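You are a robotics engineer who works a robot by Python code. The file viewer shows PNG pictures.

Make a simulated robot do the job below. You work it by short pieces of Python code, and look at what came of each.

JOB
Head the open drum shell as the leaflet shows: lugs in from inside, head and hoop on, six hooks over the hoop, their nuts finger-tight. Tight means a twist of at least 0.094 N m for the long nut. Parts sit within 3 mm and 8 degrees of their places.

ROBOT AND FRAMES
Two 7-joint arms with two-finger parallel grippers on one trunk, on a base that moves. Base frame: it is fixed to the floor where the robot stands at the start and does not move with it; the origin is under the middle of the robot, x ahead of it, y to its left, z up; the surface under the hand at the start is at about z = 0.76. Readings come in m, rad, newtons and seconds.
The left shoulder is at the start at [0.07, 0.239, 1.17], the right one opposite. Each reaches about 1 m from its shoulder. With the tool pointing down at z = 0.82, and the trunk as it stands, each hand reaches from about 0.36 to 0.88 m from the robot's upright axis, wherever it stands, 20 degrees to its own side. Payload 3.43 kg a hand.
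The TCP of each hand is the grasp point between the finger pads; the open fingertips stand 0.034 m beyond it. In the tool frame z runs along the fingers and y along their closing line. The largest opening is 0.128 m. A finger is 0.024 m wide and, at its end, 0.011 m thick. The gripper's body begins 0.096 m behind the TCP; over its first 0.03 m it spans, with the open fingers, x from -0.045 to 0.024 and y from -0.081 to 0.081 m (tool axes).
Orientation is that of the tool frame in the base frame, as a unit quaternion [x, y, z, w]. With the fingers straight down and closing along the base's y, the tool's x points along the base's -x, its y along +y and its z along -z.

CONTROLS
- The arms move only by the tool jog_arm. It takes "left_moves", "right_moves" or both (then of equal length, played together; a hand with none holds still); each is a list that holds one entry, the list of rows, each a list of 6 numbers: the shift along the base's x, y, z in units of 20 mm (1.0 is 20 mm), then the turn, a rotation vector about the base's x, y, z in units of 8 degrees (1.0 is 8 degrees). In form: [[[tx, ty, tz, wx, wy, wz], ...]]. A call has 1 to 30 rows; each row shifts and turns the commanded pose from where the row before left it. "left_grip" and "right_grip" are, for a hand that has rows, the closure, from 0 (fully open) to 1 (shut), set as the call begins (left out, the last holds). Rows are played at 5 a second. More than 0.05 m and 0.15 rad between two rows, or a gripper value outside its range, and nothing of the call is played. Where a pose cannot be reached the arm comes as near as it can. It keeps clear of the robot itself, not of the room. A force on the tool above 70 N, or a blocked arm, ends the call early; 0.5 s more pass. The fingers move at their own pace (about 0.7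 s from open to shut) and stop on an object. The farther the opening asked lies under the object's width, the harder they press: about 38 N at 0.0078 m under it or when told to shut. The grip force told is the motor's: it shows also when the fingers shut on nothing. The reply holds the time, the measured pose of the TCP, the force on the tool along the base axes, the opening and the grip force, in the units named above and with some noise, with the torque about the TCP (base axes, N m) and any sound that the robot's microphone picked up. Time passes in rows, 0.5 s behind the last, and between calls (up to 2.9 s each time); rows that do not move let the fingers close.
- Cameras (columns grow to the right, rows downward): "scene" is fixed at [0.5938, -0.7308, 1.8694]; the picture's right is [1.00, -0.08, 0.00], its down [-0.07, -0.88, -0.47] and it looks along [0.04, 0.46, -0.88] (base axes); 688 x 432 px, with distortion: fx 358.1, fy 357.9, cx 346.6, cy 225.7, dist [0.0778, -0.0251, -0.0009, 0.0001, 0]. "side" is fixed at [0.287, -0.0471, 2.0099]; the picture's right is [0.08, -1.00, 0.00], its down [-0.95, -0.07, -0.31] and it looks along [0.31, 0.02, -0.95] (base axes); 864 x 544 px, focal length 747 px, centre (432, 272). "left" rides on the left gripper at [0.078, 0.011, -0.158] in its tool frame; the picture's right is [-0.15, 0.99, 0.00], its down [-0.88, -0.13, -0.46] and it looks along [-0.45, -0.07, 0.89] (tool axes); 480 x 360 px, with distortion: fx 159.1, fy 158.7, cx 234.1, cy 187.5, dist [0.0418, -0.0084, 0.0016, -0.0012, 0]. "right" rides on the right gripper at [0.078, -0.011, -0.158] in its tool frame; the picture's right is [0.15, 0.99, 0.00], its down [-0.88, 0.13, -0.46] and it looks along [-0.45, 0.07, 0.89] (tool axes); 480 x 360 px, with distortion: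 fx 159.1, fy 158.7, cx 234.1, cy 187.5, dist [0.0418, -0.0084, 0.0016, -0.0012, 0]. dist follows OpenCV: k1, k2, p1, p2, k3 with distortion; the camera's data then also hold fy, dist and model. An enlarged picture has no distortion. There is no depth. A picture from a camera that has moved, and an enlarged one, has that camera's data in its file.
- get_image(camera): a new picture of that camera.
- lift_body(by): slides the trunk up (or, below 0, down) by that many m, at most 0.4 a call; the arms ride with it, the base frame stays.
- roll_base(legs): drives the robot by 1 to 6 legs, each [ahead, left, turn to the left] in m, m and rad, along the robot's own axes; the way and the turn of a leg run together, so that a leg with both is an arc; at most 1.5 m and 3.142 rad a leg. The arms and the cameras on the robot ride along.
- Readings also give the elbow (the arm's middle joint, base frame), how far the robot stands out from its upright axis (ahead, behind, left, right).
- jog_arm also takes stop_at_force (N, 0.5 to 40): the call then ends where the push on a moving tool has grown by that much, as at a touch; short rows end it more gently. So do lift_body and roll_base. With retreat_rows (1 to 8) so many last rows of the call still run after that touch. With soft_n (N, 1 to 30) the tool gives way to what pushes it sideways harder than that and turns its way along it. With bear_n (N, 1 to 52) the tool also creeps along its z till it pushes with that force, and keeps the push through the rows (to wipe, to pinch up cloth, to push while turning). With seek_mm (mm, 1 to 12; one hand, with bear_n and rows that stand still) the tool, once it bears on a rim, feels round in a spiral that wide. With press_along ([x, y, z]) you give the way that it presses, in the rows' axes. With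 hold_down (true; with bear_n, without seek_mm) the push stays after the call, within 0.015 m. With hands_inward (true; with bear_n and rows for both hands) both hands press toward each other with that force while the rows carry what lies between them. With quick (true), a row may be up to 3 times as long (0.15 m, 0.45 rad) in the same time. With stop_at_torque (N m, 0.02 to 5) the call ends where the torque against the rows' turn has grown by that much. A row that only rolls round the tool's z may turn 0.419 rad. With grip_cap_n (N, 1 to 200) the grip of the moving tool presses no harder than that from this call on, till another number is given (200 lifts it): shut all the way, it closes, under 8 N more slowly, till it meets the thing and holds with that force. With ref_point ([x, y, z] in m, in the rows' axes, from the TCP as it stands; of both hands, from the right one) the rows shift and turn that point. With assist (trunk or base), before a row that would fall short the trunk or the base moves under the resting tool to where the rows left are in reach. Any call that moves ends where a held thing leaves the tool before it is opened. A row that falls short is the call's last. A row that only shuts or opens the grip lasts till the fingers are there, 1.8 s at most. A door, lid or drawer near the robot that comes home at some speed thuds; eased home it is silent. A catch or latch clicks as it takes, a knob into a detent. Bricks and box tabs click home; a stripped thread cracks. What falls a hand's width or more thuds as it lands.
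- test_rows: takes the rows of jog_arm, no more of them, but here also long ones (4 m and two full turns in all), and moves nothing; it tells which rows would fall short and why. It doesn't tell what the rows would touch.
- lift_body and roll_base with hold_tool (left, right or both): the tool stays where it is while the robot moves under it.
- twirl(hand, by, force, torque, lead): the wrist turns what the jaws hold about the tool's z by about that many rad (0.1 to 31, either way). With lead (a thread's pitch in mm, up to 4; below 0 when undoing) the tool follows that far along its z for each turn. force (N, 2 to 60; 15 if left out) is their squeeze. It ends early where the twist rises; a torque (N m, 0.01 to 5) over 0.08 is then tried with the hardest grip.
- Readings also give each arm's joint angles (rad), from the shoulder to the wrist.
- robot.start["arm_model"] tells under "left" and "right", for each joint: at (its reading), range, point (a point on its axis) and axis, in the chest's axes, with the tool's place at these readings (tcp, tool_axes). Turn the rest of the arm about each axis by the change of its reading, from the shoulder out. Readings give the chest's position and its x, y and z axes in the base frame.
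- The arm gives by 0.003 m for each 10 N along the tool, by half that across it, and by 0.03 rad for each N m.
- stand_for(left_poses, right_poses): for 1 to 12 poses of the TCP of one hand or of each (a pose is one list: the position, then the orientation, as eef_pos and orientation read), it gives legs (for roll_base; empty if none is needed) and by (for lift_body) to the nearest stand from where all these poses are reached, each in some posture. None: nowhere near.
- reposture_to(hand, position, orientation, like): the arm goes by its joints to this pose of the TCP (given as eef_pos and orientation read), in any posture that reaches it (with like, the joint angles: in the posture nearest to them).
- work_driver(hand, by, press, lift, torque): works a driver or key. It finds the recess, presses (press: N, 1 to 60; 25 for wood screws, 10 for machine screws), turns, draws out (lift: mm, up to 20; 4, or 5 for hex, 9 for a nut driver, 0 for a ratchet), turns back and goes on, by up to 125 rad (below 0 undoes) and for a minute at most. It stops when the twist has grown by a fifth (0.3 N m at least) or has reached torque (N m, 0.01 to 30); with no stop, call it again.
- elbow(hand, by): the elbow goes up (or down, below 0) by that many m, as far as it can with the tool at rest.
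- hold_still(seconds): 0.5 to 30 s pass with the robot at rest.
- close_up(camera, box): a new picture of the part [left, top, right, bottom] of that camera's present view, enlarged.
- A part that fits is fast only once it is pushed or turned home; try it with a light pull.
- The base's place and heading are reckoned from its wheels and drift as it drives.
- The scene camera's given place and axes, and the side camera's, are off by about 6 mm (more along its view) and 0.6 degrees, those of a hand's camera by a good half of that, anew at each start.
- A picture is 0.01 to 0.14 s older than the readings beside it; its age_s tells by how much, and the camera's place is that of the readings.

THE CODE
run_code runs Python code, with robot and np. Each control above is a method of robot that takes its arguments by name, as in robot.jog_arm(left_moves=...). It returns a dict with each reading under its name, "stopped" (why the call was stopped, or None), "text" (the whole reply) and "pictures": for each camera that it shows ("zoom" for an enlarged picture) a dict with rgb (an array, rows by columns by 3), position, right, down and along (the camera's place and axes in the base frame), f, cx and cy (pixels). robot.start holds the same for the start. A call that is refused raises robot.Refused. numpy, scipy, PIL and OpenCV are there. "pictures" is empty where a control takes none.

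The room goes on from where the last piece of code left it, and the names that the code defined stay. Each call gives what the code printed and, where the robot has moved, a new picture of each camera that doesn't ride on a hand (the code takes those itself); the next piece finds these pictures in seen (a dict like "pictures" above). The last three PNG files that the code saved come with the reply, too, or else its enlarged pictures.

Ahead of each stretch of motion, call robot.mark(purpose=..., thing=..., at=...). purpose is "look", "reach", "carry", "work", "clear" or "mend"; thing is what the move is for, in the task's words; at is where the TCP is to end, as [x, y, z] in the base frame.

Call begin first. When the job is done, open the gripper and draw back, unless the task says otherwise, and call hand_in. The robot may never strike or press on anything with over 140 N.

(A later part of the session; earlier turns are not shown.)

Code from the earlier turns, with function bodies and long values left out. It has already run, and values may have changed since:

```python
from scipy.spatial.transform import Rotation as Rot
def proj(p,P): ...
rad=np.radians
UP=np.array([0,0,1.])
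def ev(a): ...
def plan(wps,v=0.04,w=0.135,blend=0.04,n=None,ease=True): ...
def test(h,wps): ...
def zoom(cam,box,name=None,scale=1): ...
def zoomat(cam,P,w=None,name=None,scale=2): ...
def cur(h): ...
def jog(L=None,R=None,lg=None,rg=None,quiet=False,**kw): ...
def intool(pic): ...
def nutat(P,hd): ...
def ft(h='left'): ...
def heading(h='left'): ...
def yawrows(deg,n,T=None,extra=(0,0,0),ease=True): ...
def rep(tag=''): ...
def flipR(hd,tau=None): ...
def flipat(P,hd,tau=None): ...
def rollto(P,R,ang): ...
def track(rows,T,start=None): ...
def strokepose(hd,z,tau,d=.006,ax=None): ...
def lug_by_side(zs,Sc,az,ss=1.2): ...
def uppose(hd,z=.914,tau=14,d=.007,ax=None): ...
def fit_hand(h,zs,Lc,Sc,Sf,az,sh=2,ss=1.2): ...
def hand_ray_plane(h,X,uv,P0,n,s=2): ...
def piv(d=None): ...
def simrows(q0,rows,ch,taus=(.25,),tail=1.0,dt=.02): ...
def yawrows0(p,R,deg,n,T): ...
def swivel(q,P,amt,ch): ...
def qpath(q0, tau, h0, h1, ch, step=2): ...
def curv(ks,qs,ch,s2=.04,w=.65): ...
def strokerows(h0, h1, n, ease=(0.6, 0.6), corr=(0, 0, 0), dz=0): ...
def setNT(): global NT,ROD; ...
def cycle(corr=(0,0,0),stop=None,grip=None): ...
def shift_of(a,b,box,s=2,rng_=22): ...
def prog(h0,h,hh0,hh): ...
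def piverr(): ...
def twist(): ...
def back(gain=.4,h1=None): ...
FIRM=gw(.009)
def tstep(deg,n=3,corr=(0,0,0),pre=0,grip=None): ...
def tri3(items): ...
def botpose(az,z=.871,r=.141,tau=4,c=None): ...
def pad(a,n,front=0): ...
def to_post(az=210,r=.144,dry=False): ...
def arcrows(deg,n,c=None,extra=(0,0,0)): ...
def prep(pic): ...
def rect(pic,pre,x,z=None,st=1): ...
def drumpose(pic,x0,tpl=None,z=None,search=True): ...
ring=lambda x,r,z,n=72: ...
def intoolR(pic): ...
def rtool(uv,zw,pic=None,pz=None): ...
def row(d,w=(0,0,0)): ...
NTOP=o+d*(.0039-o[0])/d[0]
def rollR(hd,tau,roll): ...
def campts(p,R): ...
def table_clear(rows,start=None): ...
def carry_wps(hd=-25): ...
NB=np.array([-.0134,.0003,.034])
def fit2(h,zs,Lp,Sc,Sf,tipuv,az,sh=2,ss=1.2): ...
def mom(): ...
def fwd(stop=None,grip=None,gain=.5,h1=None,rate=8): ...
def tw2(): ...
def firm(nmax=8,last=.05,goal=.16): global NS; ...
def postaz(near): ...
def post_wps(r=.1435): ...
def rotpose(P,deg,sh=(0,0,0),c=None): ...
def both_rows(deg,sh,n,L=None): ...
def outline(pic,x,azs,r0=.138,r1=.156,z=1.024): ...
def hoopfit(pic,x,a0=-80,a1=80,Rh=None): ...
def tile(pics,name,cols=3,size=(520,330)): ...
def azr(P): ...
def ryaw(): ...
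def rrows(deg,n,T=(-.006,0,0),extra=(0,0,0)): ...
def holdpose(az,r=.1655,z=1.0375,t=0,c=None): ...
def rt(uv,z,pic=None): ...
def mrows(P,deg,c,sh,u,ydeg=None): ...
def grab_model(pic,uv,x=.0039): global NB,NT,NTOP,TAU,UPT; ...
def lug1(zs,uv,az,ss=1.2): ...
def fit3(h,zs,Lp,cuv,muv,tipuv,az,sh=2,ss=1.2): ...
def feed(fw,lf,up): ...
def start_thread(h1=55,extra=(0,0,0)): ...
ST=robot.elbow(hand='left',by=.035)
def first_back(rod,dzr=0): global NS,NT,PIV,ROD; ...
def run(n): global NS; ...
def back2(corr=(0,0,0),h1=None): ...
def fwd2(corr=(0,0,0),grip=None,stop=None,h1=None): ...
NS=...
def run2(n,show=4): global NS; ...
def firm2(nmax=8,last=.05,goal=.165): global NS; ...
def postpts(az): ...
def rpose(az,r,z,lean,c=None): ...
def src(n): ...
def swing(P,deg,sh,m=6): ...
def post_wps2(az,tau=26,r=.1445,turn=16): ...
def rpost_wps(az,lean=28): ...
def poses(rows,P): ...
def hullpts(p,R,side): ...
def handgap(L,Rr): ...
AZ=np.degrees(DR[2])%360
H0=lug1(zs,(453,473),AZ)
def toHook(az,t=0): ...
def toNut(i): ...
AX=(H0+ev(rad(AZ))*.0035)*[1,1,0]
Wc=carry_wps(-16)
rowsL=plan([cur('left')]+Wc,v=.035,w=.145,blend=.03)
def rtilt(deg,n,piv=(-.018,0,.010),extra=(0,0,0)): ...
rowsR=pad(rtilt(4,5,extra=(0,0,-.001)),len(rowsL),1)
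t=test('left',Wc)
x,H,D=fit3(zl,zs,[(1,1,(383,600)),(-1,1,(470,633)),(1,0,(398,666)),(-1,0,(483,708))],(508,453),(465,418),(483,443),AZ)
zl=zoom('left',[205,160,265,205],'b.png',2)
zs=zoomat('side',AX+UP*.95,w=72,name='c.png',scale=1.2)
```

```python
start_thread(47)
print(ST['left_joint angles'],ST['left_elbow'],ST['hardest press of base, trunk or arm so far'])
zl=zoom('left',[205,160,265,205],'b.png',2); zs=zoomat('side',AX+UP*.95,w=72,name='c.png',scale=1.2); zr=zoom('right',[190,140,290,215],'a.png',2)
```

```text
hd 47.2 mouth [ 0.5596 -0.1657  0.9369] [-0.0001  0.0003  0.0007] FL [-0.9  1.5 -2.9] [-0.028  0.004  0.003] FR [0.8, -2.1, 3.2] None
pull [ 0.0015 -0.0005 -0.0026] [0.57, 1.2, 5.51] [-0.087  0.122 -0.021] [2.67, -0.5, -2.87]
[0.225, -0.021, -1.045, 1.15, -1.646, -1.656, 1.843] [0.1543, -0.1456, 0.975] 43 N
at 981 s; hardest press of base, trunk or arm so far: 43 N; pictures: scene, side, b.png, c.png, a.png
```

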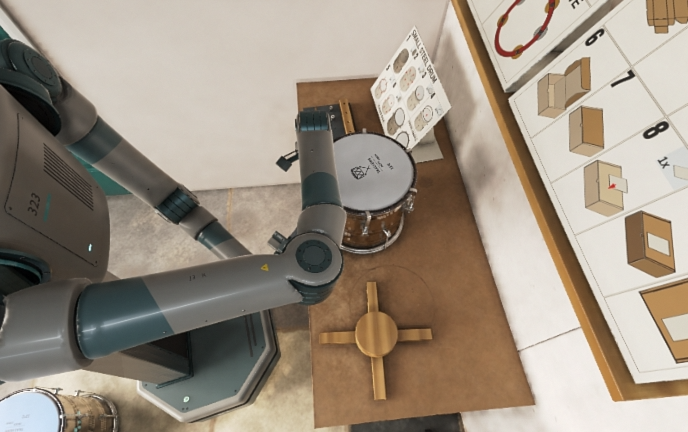

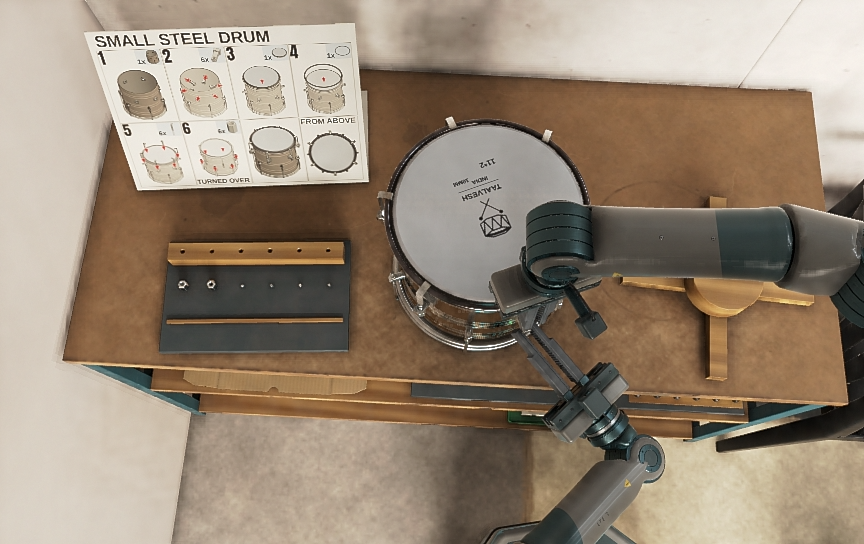

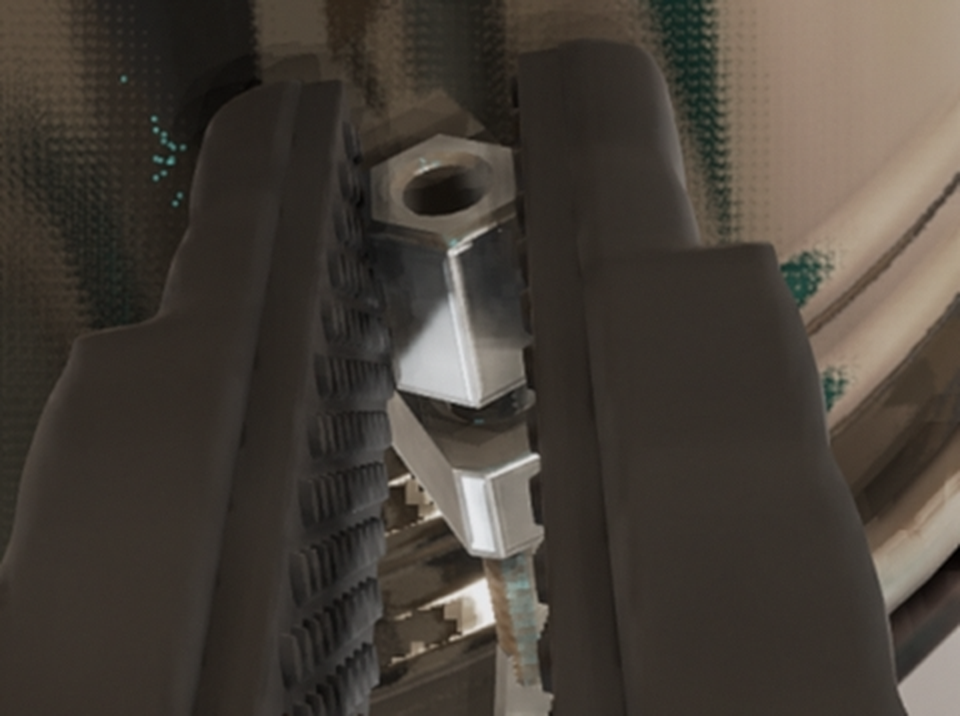

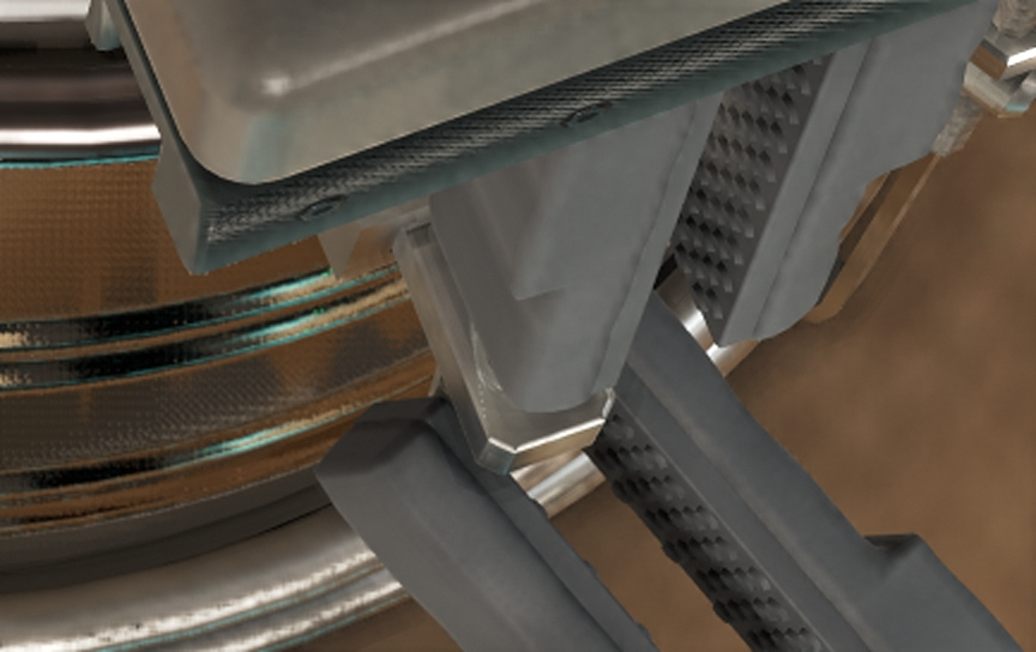

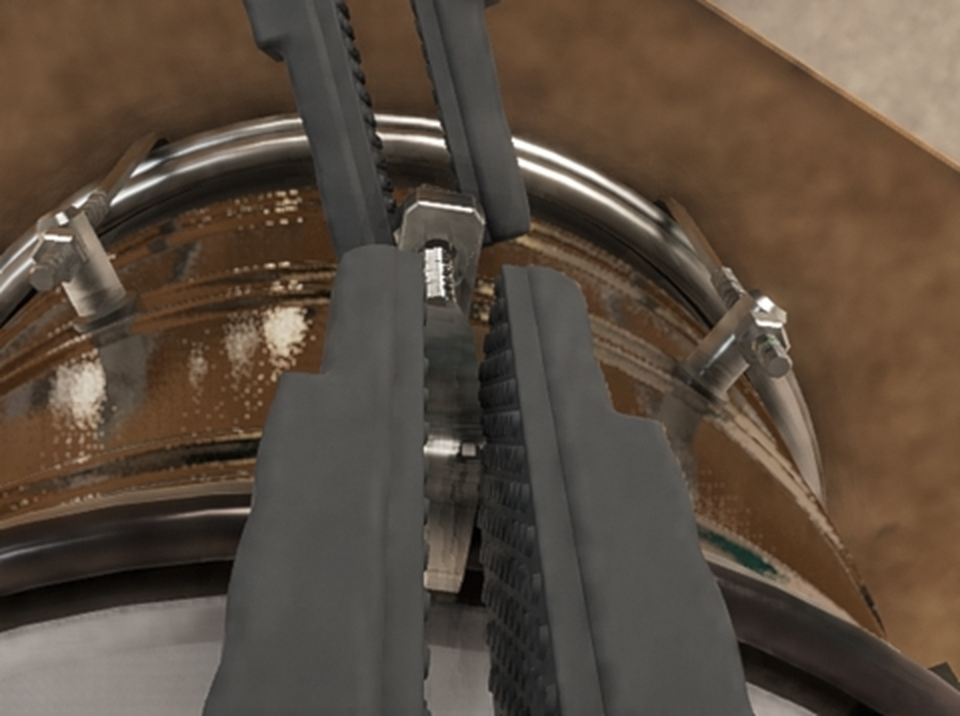

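```python
HA,HB=-13,47; HOLD=cur('right')
first_back((0.5600,-0.1659,0.9178))
zl=zoom('left',[205,160,265,205],'b.png',2); zs=zoomat('side',AX+UP*.95,w=72,name='c.png',scale=1.2)
```

```text
[-0.0008 -0.0022 -0.0004]
back hd -13.0 nut [-1.8  1.8  0.5] FL [-0.3 -0.2  0.9] Tz 0.027 w 0.0186 | R [-2.2  2.5  0.6] [-0.5, 0.0, -0.4] 0.03  []
at 983 s; hardest press of base, trunk or arm so far: 43 N; pictures: scene, side, b.png, c.png
```

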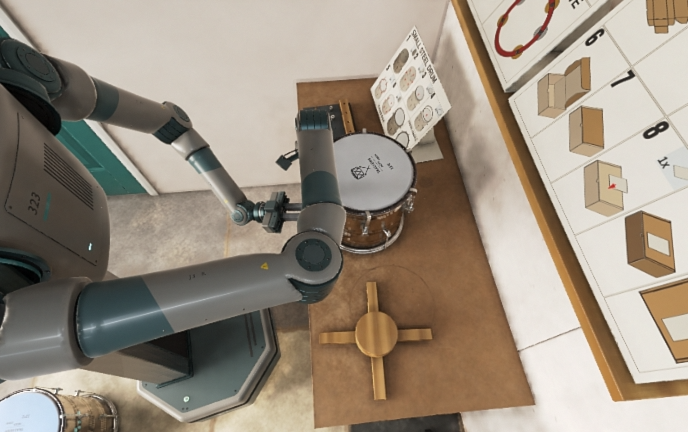

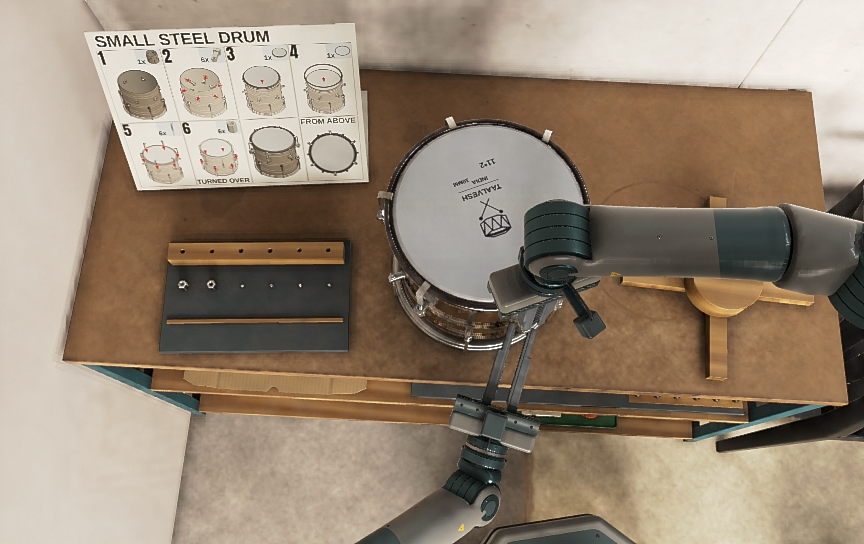

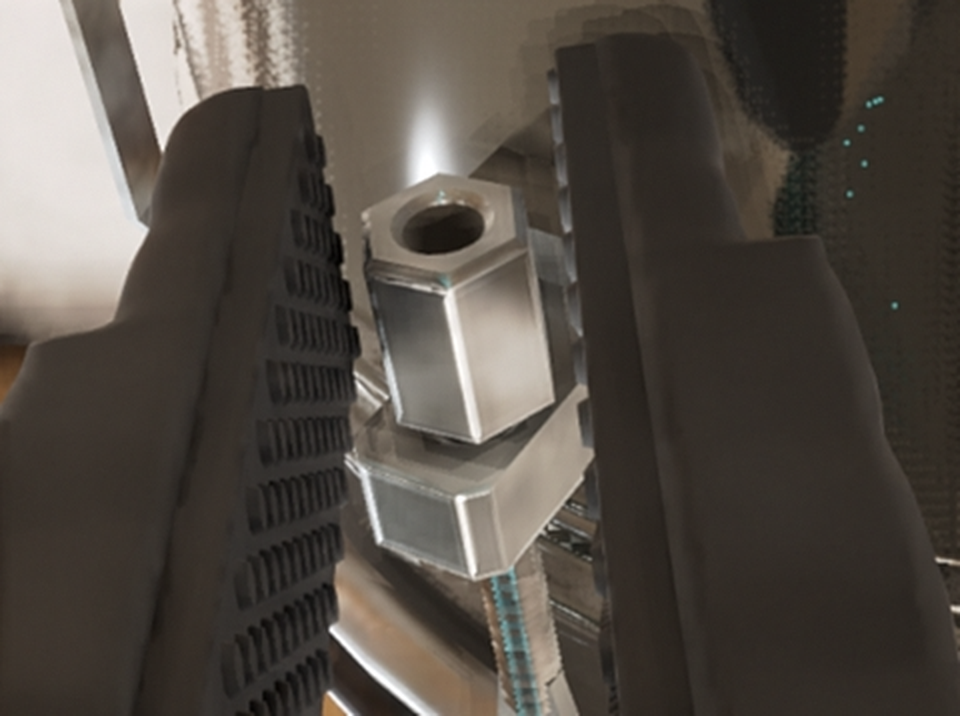

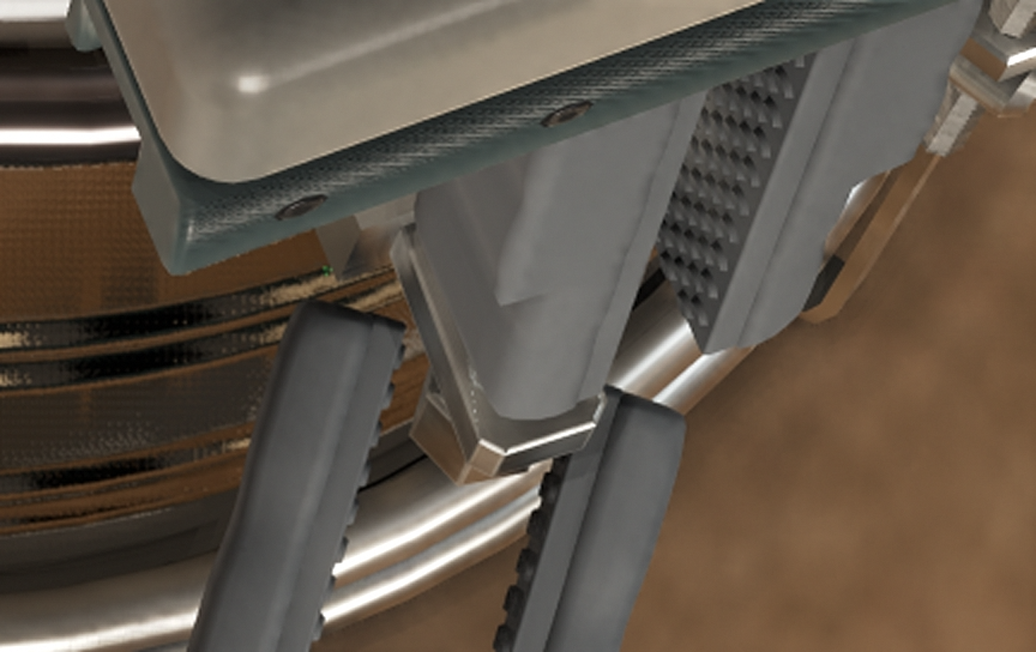

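```python
robot.mark(purpose='work',thing='nut',at=cur('left')[0].tolist())
fwd2(); NS+=1
run2(10)
```

```text
fwd hd 46.9 nut [-0.2 -0.   0.3] FL [-1.  -0.5  0. ] Tz 0.020 w 0.0126 | R [-1.3  1.6  0.7] [1.8, 0.7, -0.7] 0.01  []
back hd -13.2 nut [-0.8  1.5  1.5] FL [ 0.5 -0.8 -0.9] Tz 0.037 w 0.0187 | R [-1.6  2.8  0.3] [0.6, 0.1, -1.8] -0.01  []
fwd hd 46.5 nut [-0.2  0.4  2.4] FL [-0.4  0.2 -0.4] Tz 0.009 w 0.0128 | R [-1.6  1.   0.2] [0.6, -0.4, -0.3] 0.02  []
back hd -13.1 nut [-0.   1.8  0.3] FL [-0.7  0.8 -0.2] Tz -0.046 w 0.0186 | R [-1.8  2.4  0.7] [0.2, -0.8, -0.5] -0.02  []
fwd hd 47.0 nut [-1.1  0.7  0.8] FL [ 0.1  1.3 -0.7] Tz -0.011 w 0.013 | R [-0.2  1.4  0.1] [0.1, 0.2, -0.2] -0.04  []
back hd -13.2 nut [-0.6  0.4  2.1] FL [ 0.7 -0.7 -0.7] Tz 0.023 w 0.0188 | R [-2.4  1.   1.8] [0.2, 0.5, -1.2] -0.02  []
fwd hd 46.6 nut [-1.4 -0.5  1.3] FL [-1.8  0.1  1. ] Tz -0.015 w 0.0129 | R [0.1 0.9 0.7] [1.5, -0.6, 0.5] -0.01  []
back hd -13.1 nut [0.4 1.3 1. ] FL [ 0.5 -0.6  0.2] Tz 0.012 w 0.0186 | R [-2.7  0.4  1.4] [0.3, -0.8, -0.4] -0.03  []
fwd hd 46.7 nut [-0.7 -0.2  0.8] FL [0.2 0.1 0.7] Tz -0.038 w 0.013 | R [-1.3  1.2  0.3] [-0.2, -0.2, 1.9] 0.02  []
back hd -13.2 nut [-0.2  0.6  0.4] FL [-0.2  0.6 -0.8] Tz 0.016 w 0.0191 | R [-2.   2.7  1. ] [0.8, 0.3, -0.9] 0.01  []
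fwd hd 46.8 nut [-0.1 -0.1  2.1] FL [-1.7  1.9 -0.2] Tz -0.075 w 0.0131 | R [-0.7 -0.6 -0.1] [0.5, 0.0, -0.1] 0.01  []
back hd -12.9 nut [-0.4  0.9  1.1] FL [-0.2 -0.3  0.2] Tz -0.011 w 0.0188 | R [-1.4  2.2  0.5] [0.7, 0.0, -0.5] -0.01  []
fwd hd 46.6 nut [1.3 0.3 1.7] FL [-1.  1.  0.] Tz 0.004 w 0.013 | R [-1.6  0.5  1.1] [1.0, -0.4, -0.2] 0.04  []
back hd -13.1 nut [-0.4  2.5  0.1] FL [ 0.3  1.2 -1.3] Tz 0.008 w 0.019 | R [-0.5  1.1  0.4] [0.0, 0.3, 0.0] 0.04  []
fwd hd 46.6 nut [1.3 1.3 1.1] FL [-1.3  1.6  0. ] Tz 0.018 w 0.0129 | R [-0.6  0.2  1.2] [1.4, -1.9, 1.5] 0.03  []
back hd -13.2 nut [-0.2  3.1  1.7] FL [-2.   1.3 -1.1] Tz 0.059 w 0.019 | R [-2.3  1.8  0.9] [0.4, 0.0, -0.9] -0.02  []
fwd hd 46.8 nut [2.  0.3 0.6] FL [-2.   0.2 -0.2] Tz -0.051 w 0.0126 | R [-1.3  1.3  1.2] [2.1, -1.1, -0.5] 0.0  []
back hd -13.2 nut [1.2 1.7 0.3] FL [-1.9  1.2 -1.1] Tz 0.021 w 0.0188 | R [-1.3  1.4  0.9] [-0.4, 0.2, -0.3] -0.01  []
fwd hd 46.8 nut [1.6 1.7 1.1] FL [-1.5  0.2 -0.3] Tz 0.019 w 0.0134 | R [0.1 0.6 1. ] [1.5, -0.8, -0.6] -0.01  []
back hd -13.3 nut [0.7 2.3 0.9] FL [-3.2  1.2  1.6] Tz 0.059 w 0.0187 | R [-1.9  2.   1.1] [0.6, -1.1, 0.0] 0.02  []
fwd hd 46.5 nut [1.9 1.6 2.4] FL [-1.8  0.3 -0.1] Tz -0.039 w 0.013 | R [-0.6  1.2  1.4] [2.2, -0.2, 0.8] 0.05  []
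strokes 12 [0.204, -0.028, -0.997, 1.152, -1.684, -1.609, 1.855] [0.1463, -0.1491, 0.9741]
at 1038 s; hardest press of base, trunk or arm so far: 43 N; pictures: scene, side, a.png
```

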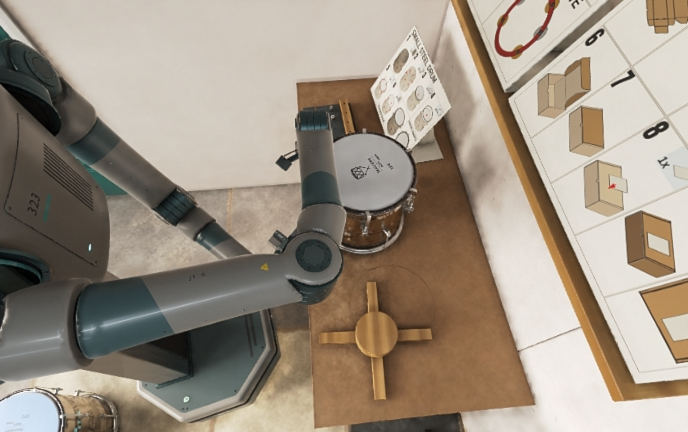

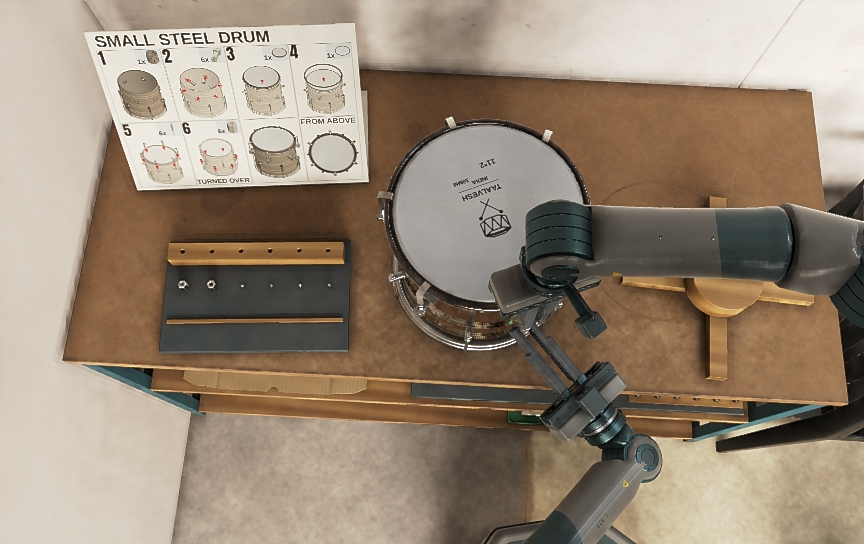

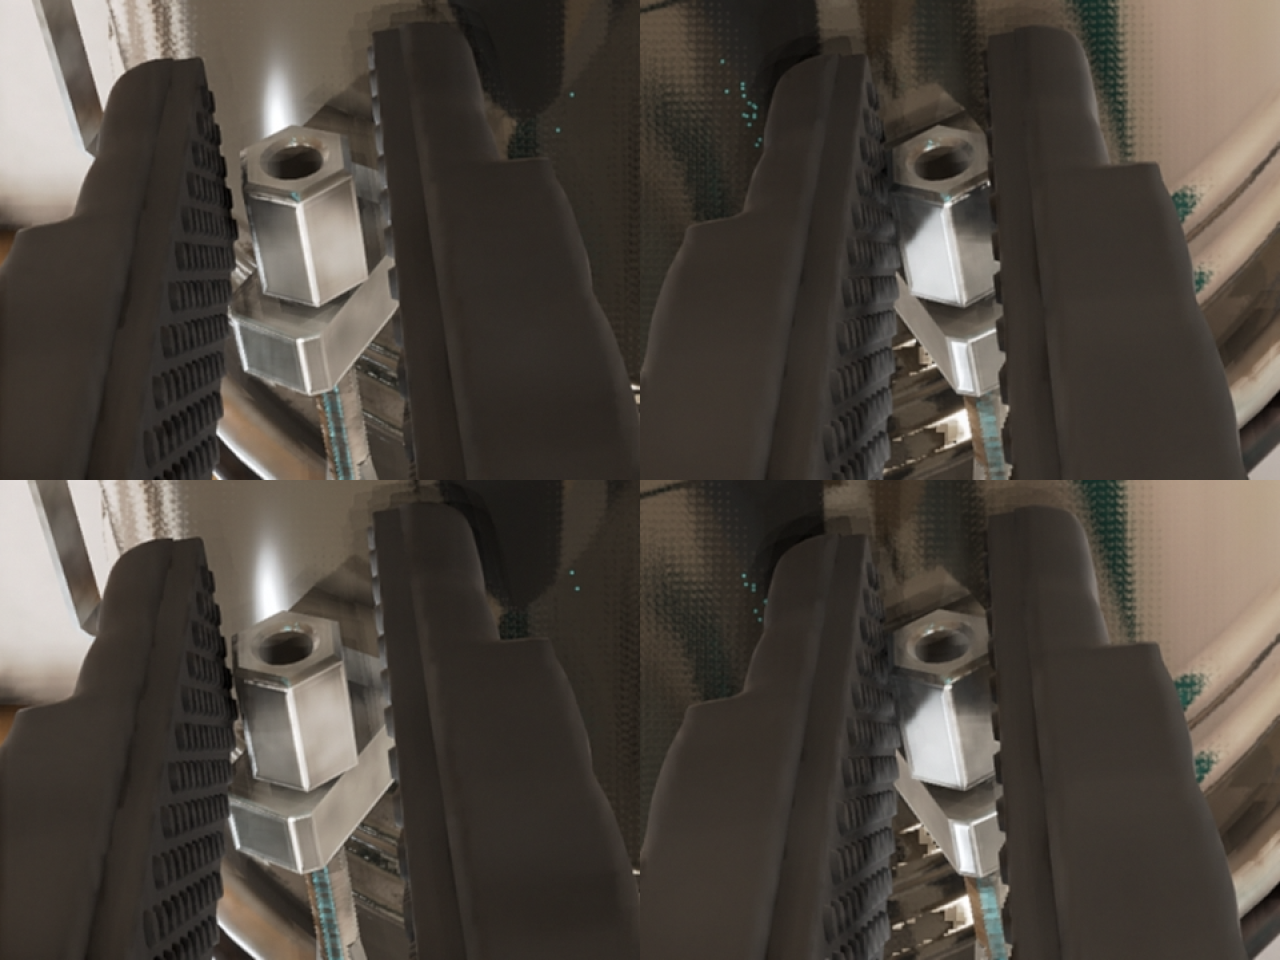

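```python
def run3(n,first=(0,0,0),each=(-.0002,-.00013,0)):
    global NS
    pics=[]
    for i in range(n):
        back2(corr=np.array(each)+(np.array(first) if i==0 else 0)); pa=zoom('left',[205,160,265,205]); fb=np.linalg.norm(ST['left_ft_force']); s=fwd2(); NS+=1; pics.append((pa,zoom('left',[205,160,265,205])))
        if 'leant' in ST['text'] or s and not('left the tool' in ST['stopped'] and heading()>HB-3): break
        if ST['left_gripper_width']>.0138 or np.linalg.norm(ST['left_ft_force'])>6 or fb>4 or tw2()>.07: break
    print('strokes',NS,ST['left_joint angles'],ST['left_elbow'])
    tile([pics[len(pics)//2][0],pics[len(pics)//2][1],pics[-1][0],pics[-1][1]],'a.png',2,(640,480))
robot.mark(purpose='work',thing='nut',at=cur('left')[0].tolist())
run3(11,first=(-.0018,-.0012,0))
```

```text
back hd -13.5 nut [-0.1  1.4  0.3] FL [1.1 0.2 0.3] Tz -0.002 w 0.0187 | R [-1.8  1.1  1.1] [-0.2, -1.0, -1.2] -0.01  []
fwd hd 46.6 nut [ 0.7 -0.2  2.1] FL [0.6 0.7 0.2] Tz -0.051 w 0.0129 | R [-0.2  0.5  1. ] [-0.2, -1.1, 1.7] 0.02  []
back hd -13.0 nut [-1.3  0.5  1.8] FL [-0.3 -0.2  0.6] Tz -0.013 w 0.0188 | R [-1.6  1.9  1.6] [0.1, 0.8, 0.3] 0.01  []
fwd hd 46.9 nut [-0.9 -0.6  1.6] FL [-1.6  1.1  0. ] Tz 0.011 w 0.0128 | R [-0.9  1.6  1.2] [1.1, -0.8, -0.2] 0.01  []
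back hd -13.0 nut [-0.8 -0.4  0.4] FL [ 0.7 -0.4  0. ] Tz 0.036 w 0.0192 | R [-1.6  1.9  0.3] [0.0, 0.0, 0.5] -0.03  []
fwd hd 46.9 nut [ 0.1 -0.6  0. ] FL [0.3 0.3 0.1] Tz -0.010 w 0.0128 | R [-2.7  0.5  1.7] [0.5, -0.8, 1.2] 0.03  []
back hd -13.3 nut [-1.6  0.7  0. ] FL [-0.7  0.1  0.8] Tz 0.012 w 0.019 | R [-1.4  1.6  1.3] [0.6, 0.2, -0.7] 0.01  []
fwd hd 46.9 nut [-0.4  0.1  0.3] FL [-0.5 -0.1  0.5] Tz 0.022 w 0.0128 | R [-1.6  0.4  0.9] [0.6, 0.5, -0.7] 0.01  []
back hd -13.0 nut [-1.1  0.6  0.6] FL [0.  0.3 0.8] Tz 0.013 w 0.019 | R [-0.9  1.2  0. ] [0.0, 0.3, -0.7] -0.02  []
fwd hd 46.7 nut [ 0.1 -1.   1.4] FL [-0.2  0.3 -0.3] Tz -0.009 w 0.013 | R [-1.3  1.3  0.9] [0.6, -1.4, -0.2] -0.01  []
back hd -13.3 nut [-0.4  0.1  1.4] FL [-0.3 -0.5 -0.3] Tz 0.004 w 0.019 | R [-2.   2.3  1.9] [-0.2, 0.4, -0.4] -0.01  []
fwd hd 46.7 nut [ 0.2 -2.2  0.8] FL [-0.3  1.   0.4] Tz 0.007 w 0.0129 | R [-1.1 -0.   0.5] [0.2, -1.9, -1.6] 0.0  []
back hd -13.3 nut [-1.6  0.3  1.1] FL [ 0.8 -0.3 -0.4] Tz -0.017 w 0.0187 | R [-2.5  1.2  0.9] [-0.3, -0.2, -2.0] -0.01  []
fwd hd 46.8 nut [-0.  -0.9  0.7] FL [ 2.   1.1 -0.5] Tz -0.002 w 0.0125 | R [-1.3 -0.  -0.1] [-0.1, -1.2, 0.1] -0.04  []
back hd -13.4 nut [-1.3  1.   1. ] FL [ 0.5  0.4 -0.1] Tz -0.003 w 0.0186 | R [-0.5  1.9  0.5] [0.3, -0.8, -2.3] 0.01  []
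fwd hd 46.7 nut [-0.8 -0.7  1.5] FL [ 2.2  0.9 -0.2] Tz -0.005 w 0.0127 | R [-0.7  0.5  0.6] [0.0, -1.0, -1.5] -0.02  []
back hd -13.2 nut [-0.  -1.6  1.6] FL [-0.7  1.  -0.8] Tz -0.031 w 0.0183 | R [-0.7  1.4 -0.6] [0.7, -0.4, -2.2] -0.02  []
fwd hd 46.7 nut [ 0.4 -1.1  0.4] FL [-0.2  2.1  0.2] Tz -0.030 w 0.013 | R [-0.9 -0.2  0.8] [1.5, -1.2, -1.9] 0.04  []
back hd -13.3 nut [-0.9  0.2  0.5] FL [-0.2  0.6 -0.3] Tz -0.024 w 0.0189 | R [-1.2  2.  -0.1] [-0.1, -0.4, -1.3] -0.02  []
fwd hd 46.8 nut [-0.6 -0.8  1.6] FL [ 0.4  0.7 -1.4] Tz -0.015 w 0.013 | R [-1.   0.6 -0.7] [0.7, -1.0, -1.3] 0.01  []
back hd -13.1 nut [ 0.6 -0.   0.3] FL [-0.2  0.6 -0.1] Tz -0.044 w 0.0192 | R [-1.5  2.6  0.3] [1.3, 0.7, -3.5] 0.0  []
fwd hd 46.8 nut [-0.9 -0.6  2.5] FL [ 1.1  4.4 -0.4] Tz -0.086 w 0.0126 | R [-1.   1.2 -0.3] [0.3, -1.0, -1.9] 0.06  []
strokes 23 [0.178, -0.044, -0.951, 1.161, -1.73, -1.58, 1.854] [0.1354, -0.1577, 0.9733]
at 1090 s; hardest press of base, trunk or arm so far: 43 N; pictures: scene, side, a.png
```

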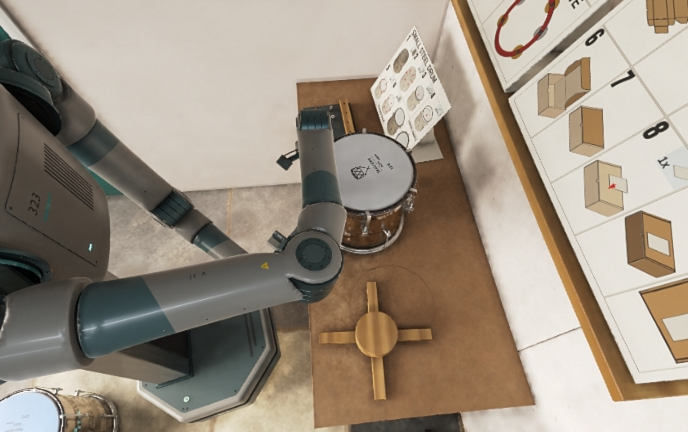

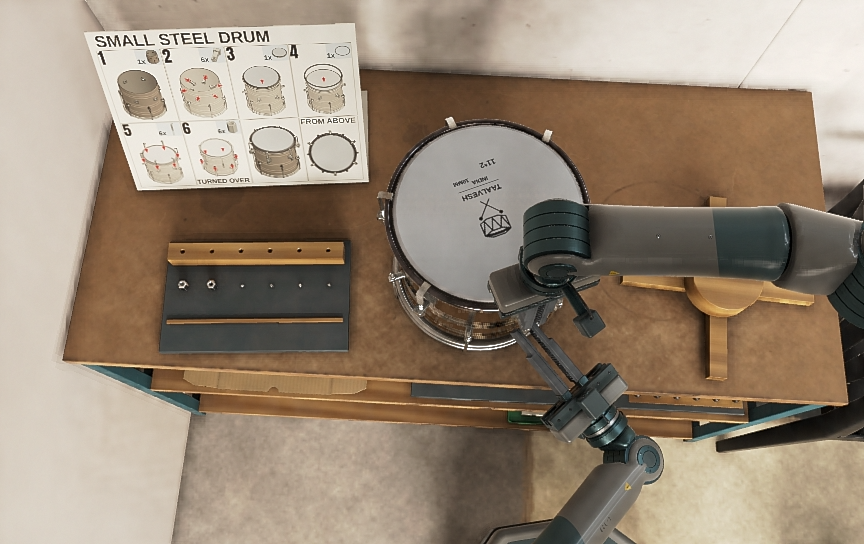

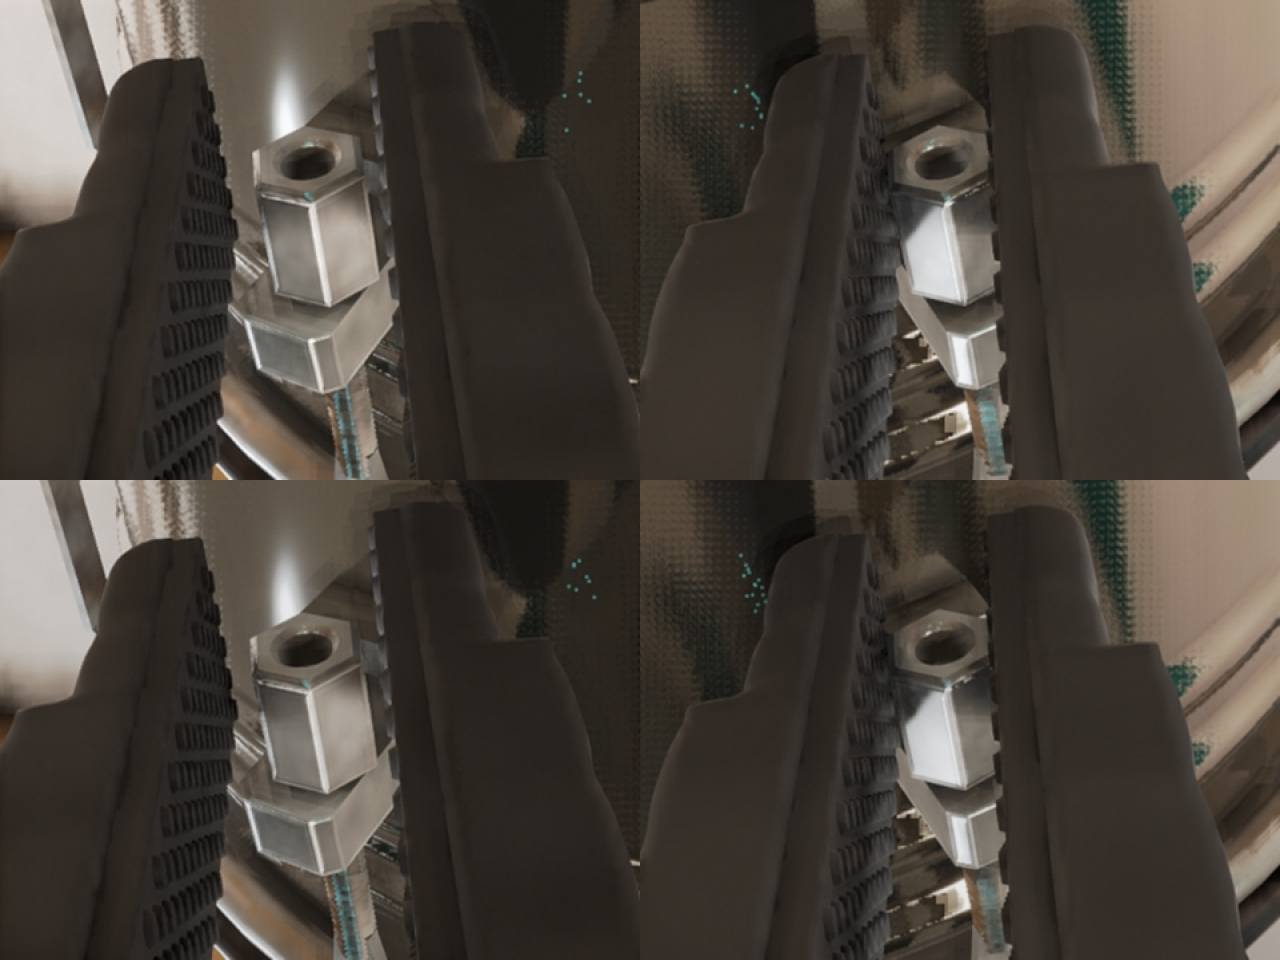

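```python
zs=zoomat('side',AX+UP*.95,w=72,name='c.png',scale=1.2); zr=zoom('right',[190,140,290,215],'a.png',2); zl=zoom('left',[195,160,295,235],'b.png',2)
print(rt((437,255),.9457,zr),rt((445,593),1.029,zr))
```

```text
[-8.3 -0.3 91. ] [-24.1   2.5   7.7]
at 1090 s; hardest press of base, trunk or arm so far: 43 N; pictures: c.png, a.png, b.png
```

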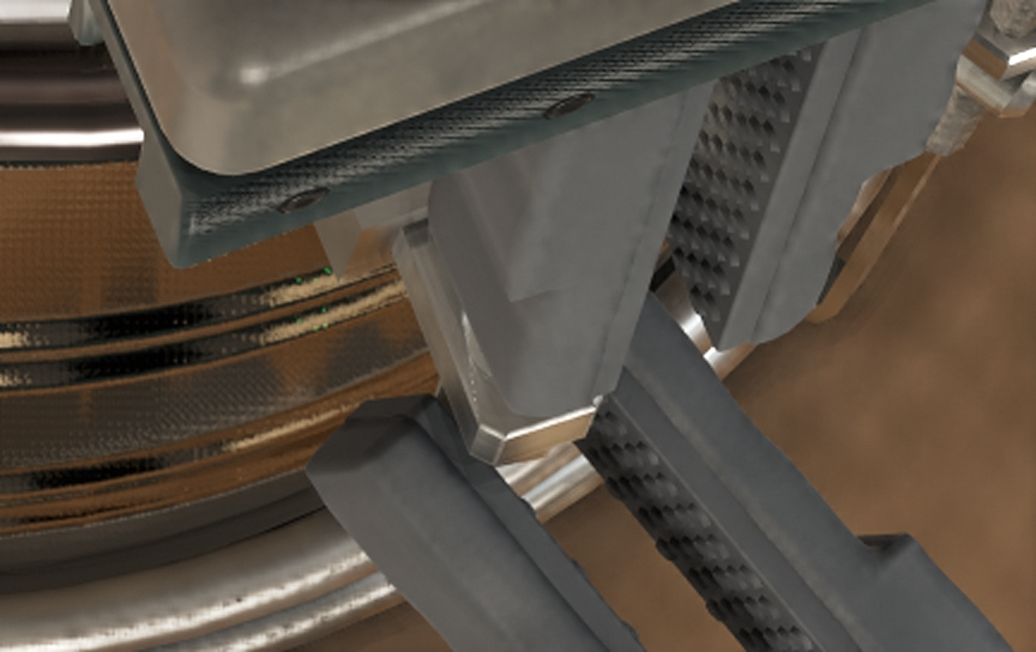

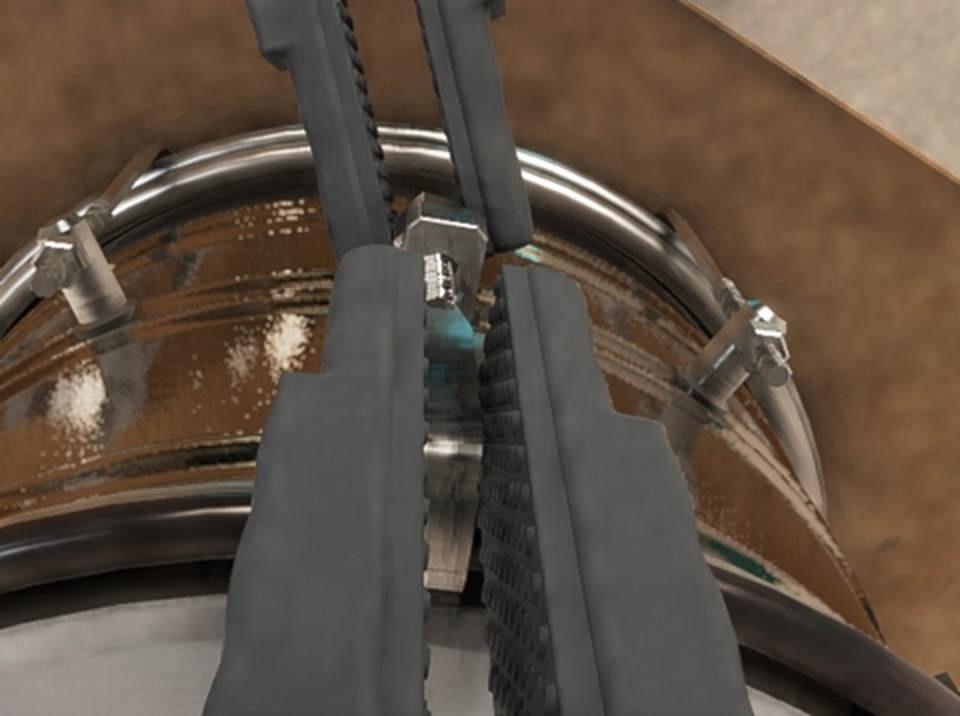

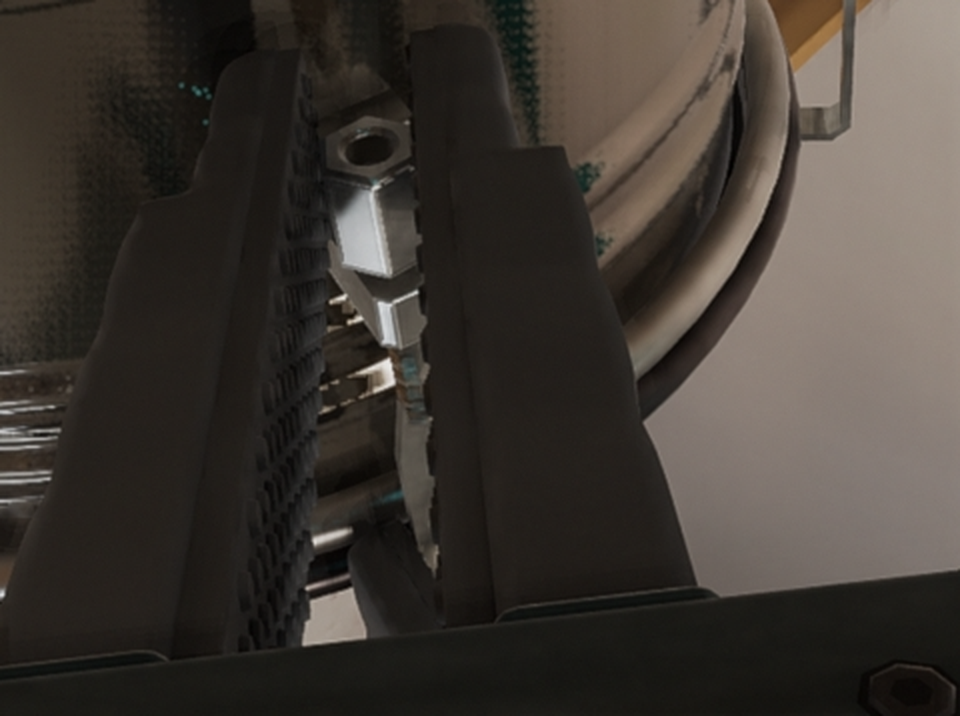

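```python
robot.mark(purpose='work',thing='nut',at=cur('left')[0].tolist())
back2(corr=(0,.0006,0)); NS+=1; fwd2(stop=.3,grip=FIRM); last=tw2(); print('twist',last)
if not ST['stopped'] and last<.165 and ST['left_gripper_width']<.0136: last=firm2(3,last=last)
zs=zoomat('side',AX+UP*.95,w=72,name='c.png',scale=1.2); zr=zoom('right',[190,140,290,215],'a.png',2); zl=zoom('left',[205,160,265,205],'b.png',2)
```

```text
back hd -13.2 nut [-1.5 -0.2  1.8] FL [-0.7 -0.1 -0.3] Tz 0.017 w 0.0188 | R [-1.6  2.3 -0.5] [0.3, 0.5, -3.0] 0.02  []
fwd hd 47.1 nut [-0.3 -0.1  1.2] FL [0.4 1.4 1.3] Tz -0.007 w 0.0123 | R [-0.   0.9 -0.9] [0.9, 0.4, -2.9] 0.02  []
twist 0.0135
back hd -13.1 nut [0.1 0.8 0.7] FL [ 0.7 -0.6 -0.8] Tz 0.011 w 0.0182 | R [-0.2  1.3 -0.9] [1.3, -2.4, -2.2] -0.02  []
fwd hd 46.8 nut [0.3 0.4 1.5] FL [ 2.2 -0.6  0.9] Tz -0.049 w 0.0124 | R [-0.1  1.2 -1. ] [0.6, 1.1, -3.6] 0.04  []
   twist 0.044
back hd -13.2 nut [-1.6  0.9  0.2] FL [ 0.3  0.4 -0.1] Tz 0.008 w 0.0183 | R [-0.2  1.3 -1. ] [1.7, -0.8, -2.9] -0.04  []
fwd hd 46.7 nut [0.7 0.4 0.3] FL [ 0.5 -0.8 -3. ] Tz -0.027 w 0.0125 | R [-0.2  1.3 -1. ] [0.3, 1.5, -3.8] 0.09  []
   twist 0.058
back hd -13.1 nut [0.1 2.  1.3] FL [-0.2 -0.3  0.3] Tz -0.001 w 0.0187 | R [-0.2  1.3 -1. ] [0.5, -1.8, -2.9] -0.06  []
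fwd hd 46.5 nut [-1.4 -0.4  1.2] FL [-2.9 -0.7  0. ] Tz 0.009 w 0.0121 | R [-1.9  1.5  0.5] [0.4, 2.8, -3.7] 0.14  []
   twist 0.066
strokes 27 twist 0.066
at 1109 s; hardest press of base, trunk or arm so far: 43 N; pictures: scene, side, c.png, a.png, b.png
```

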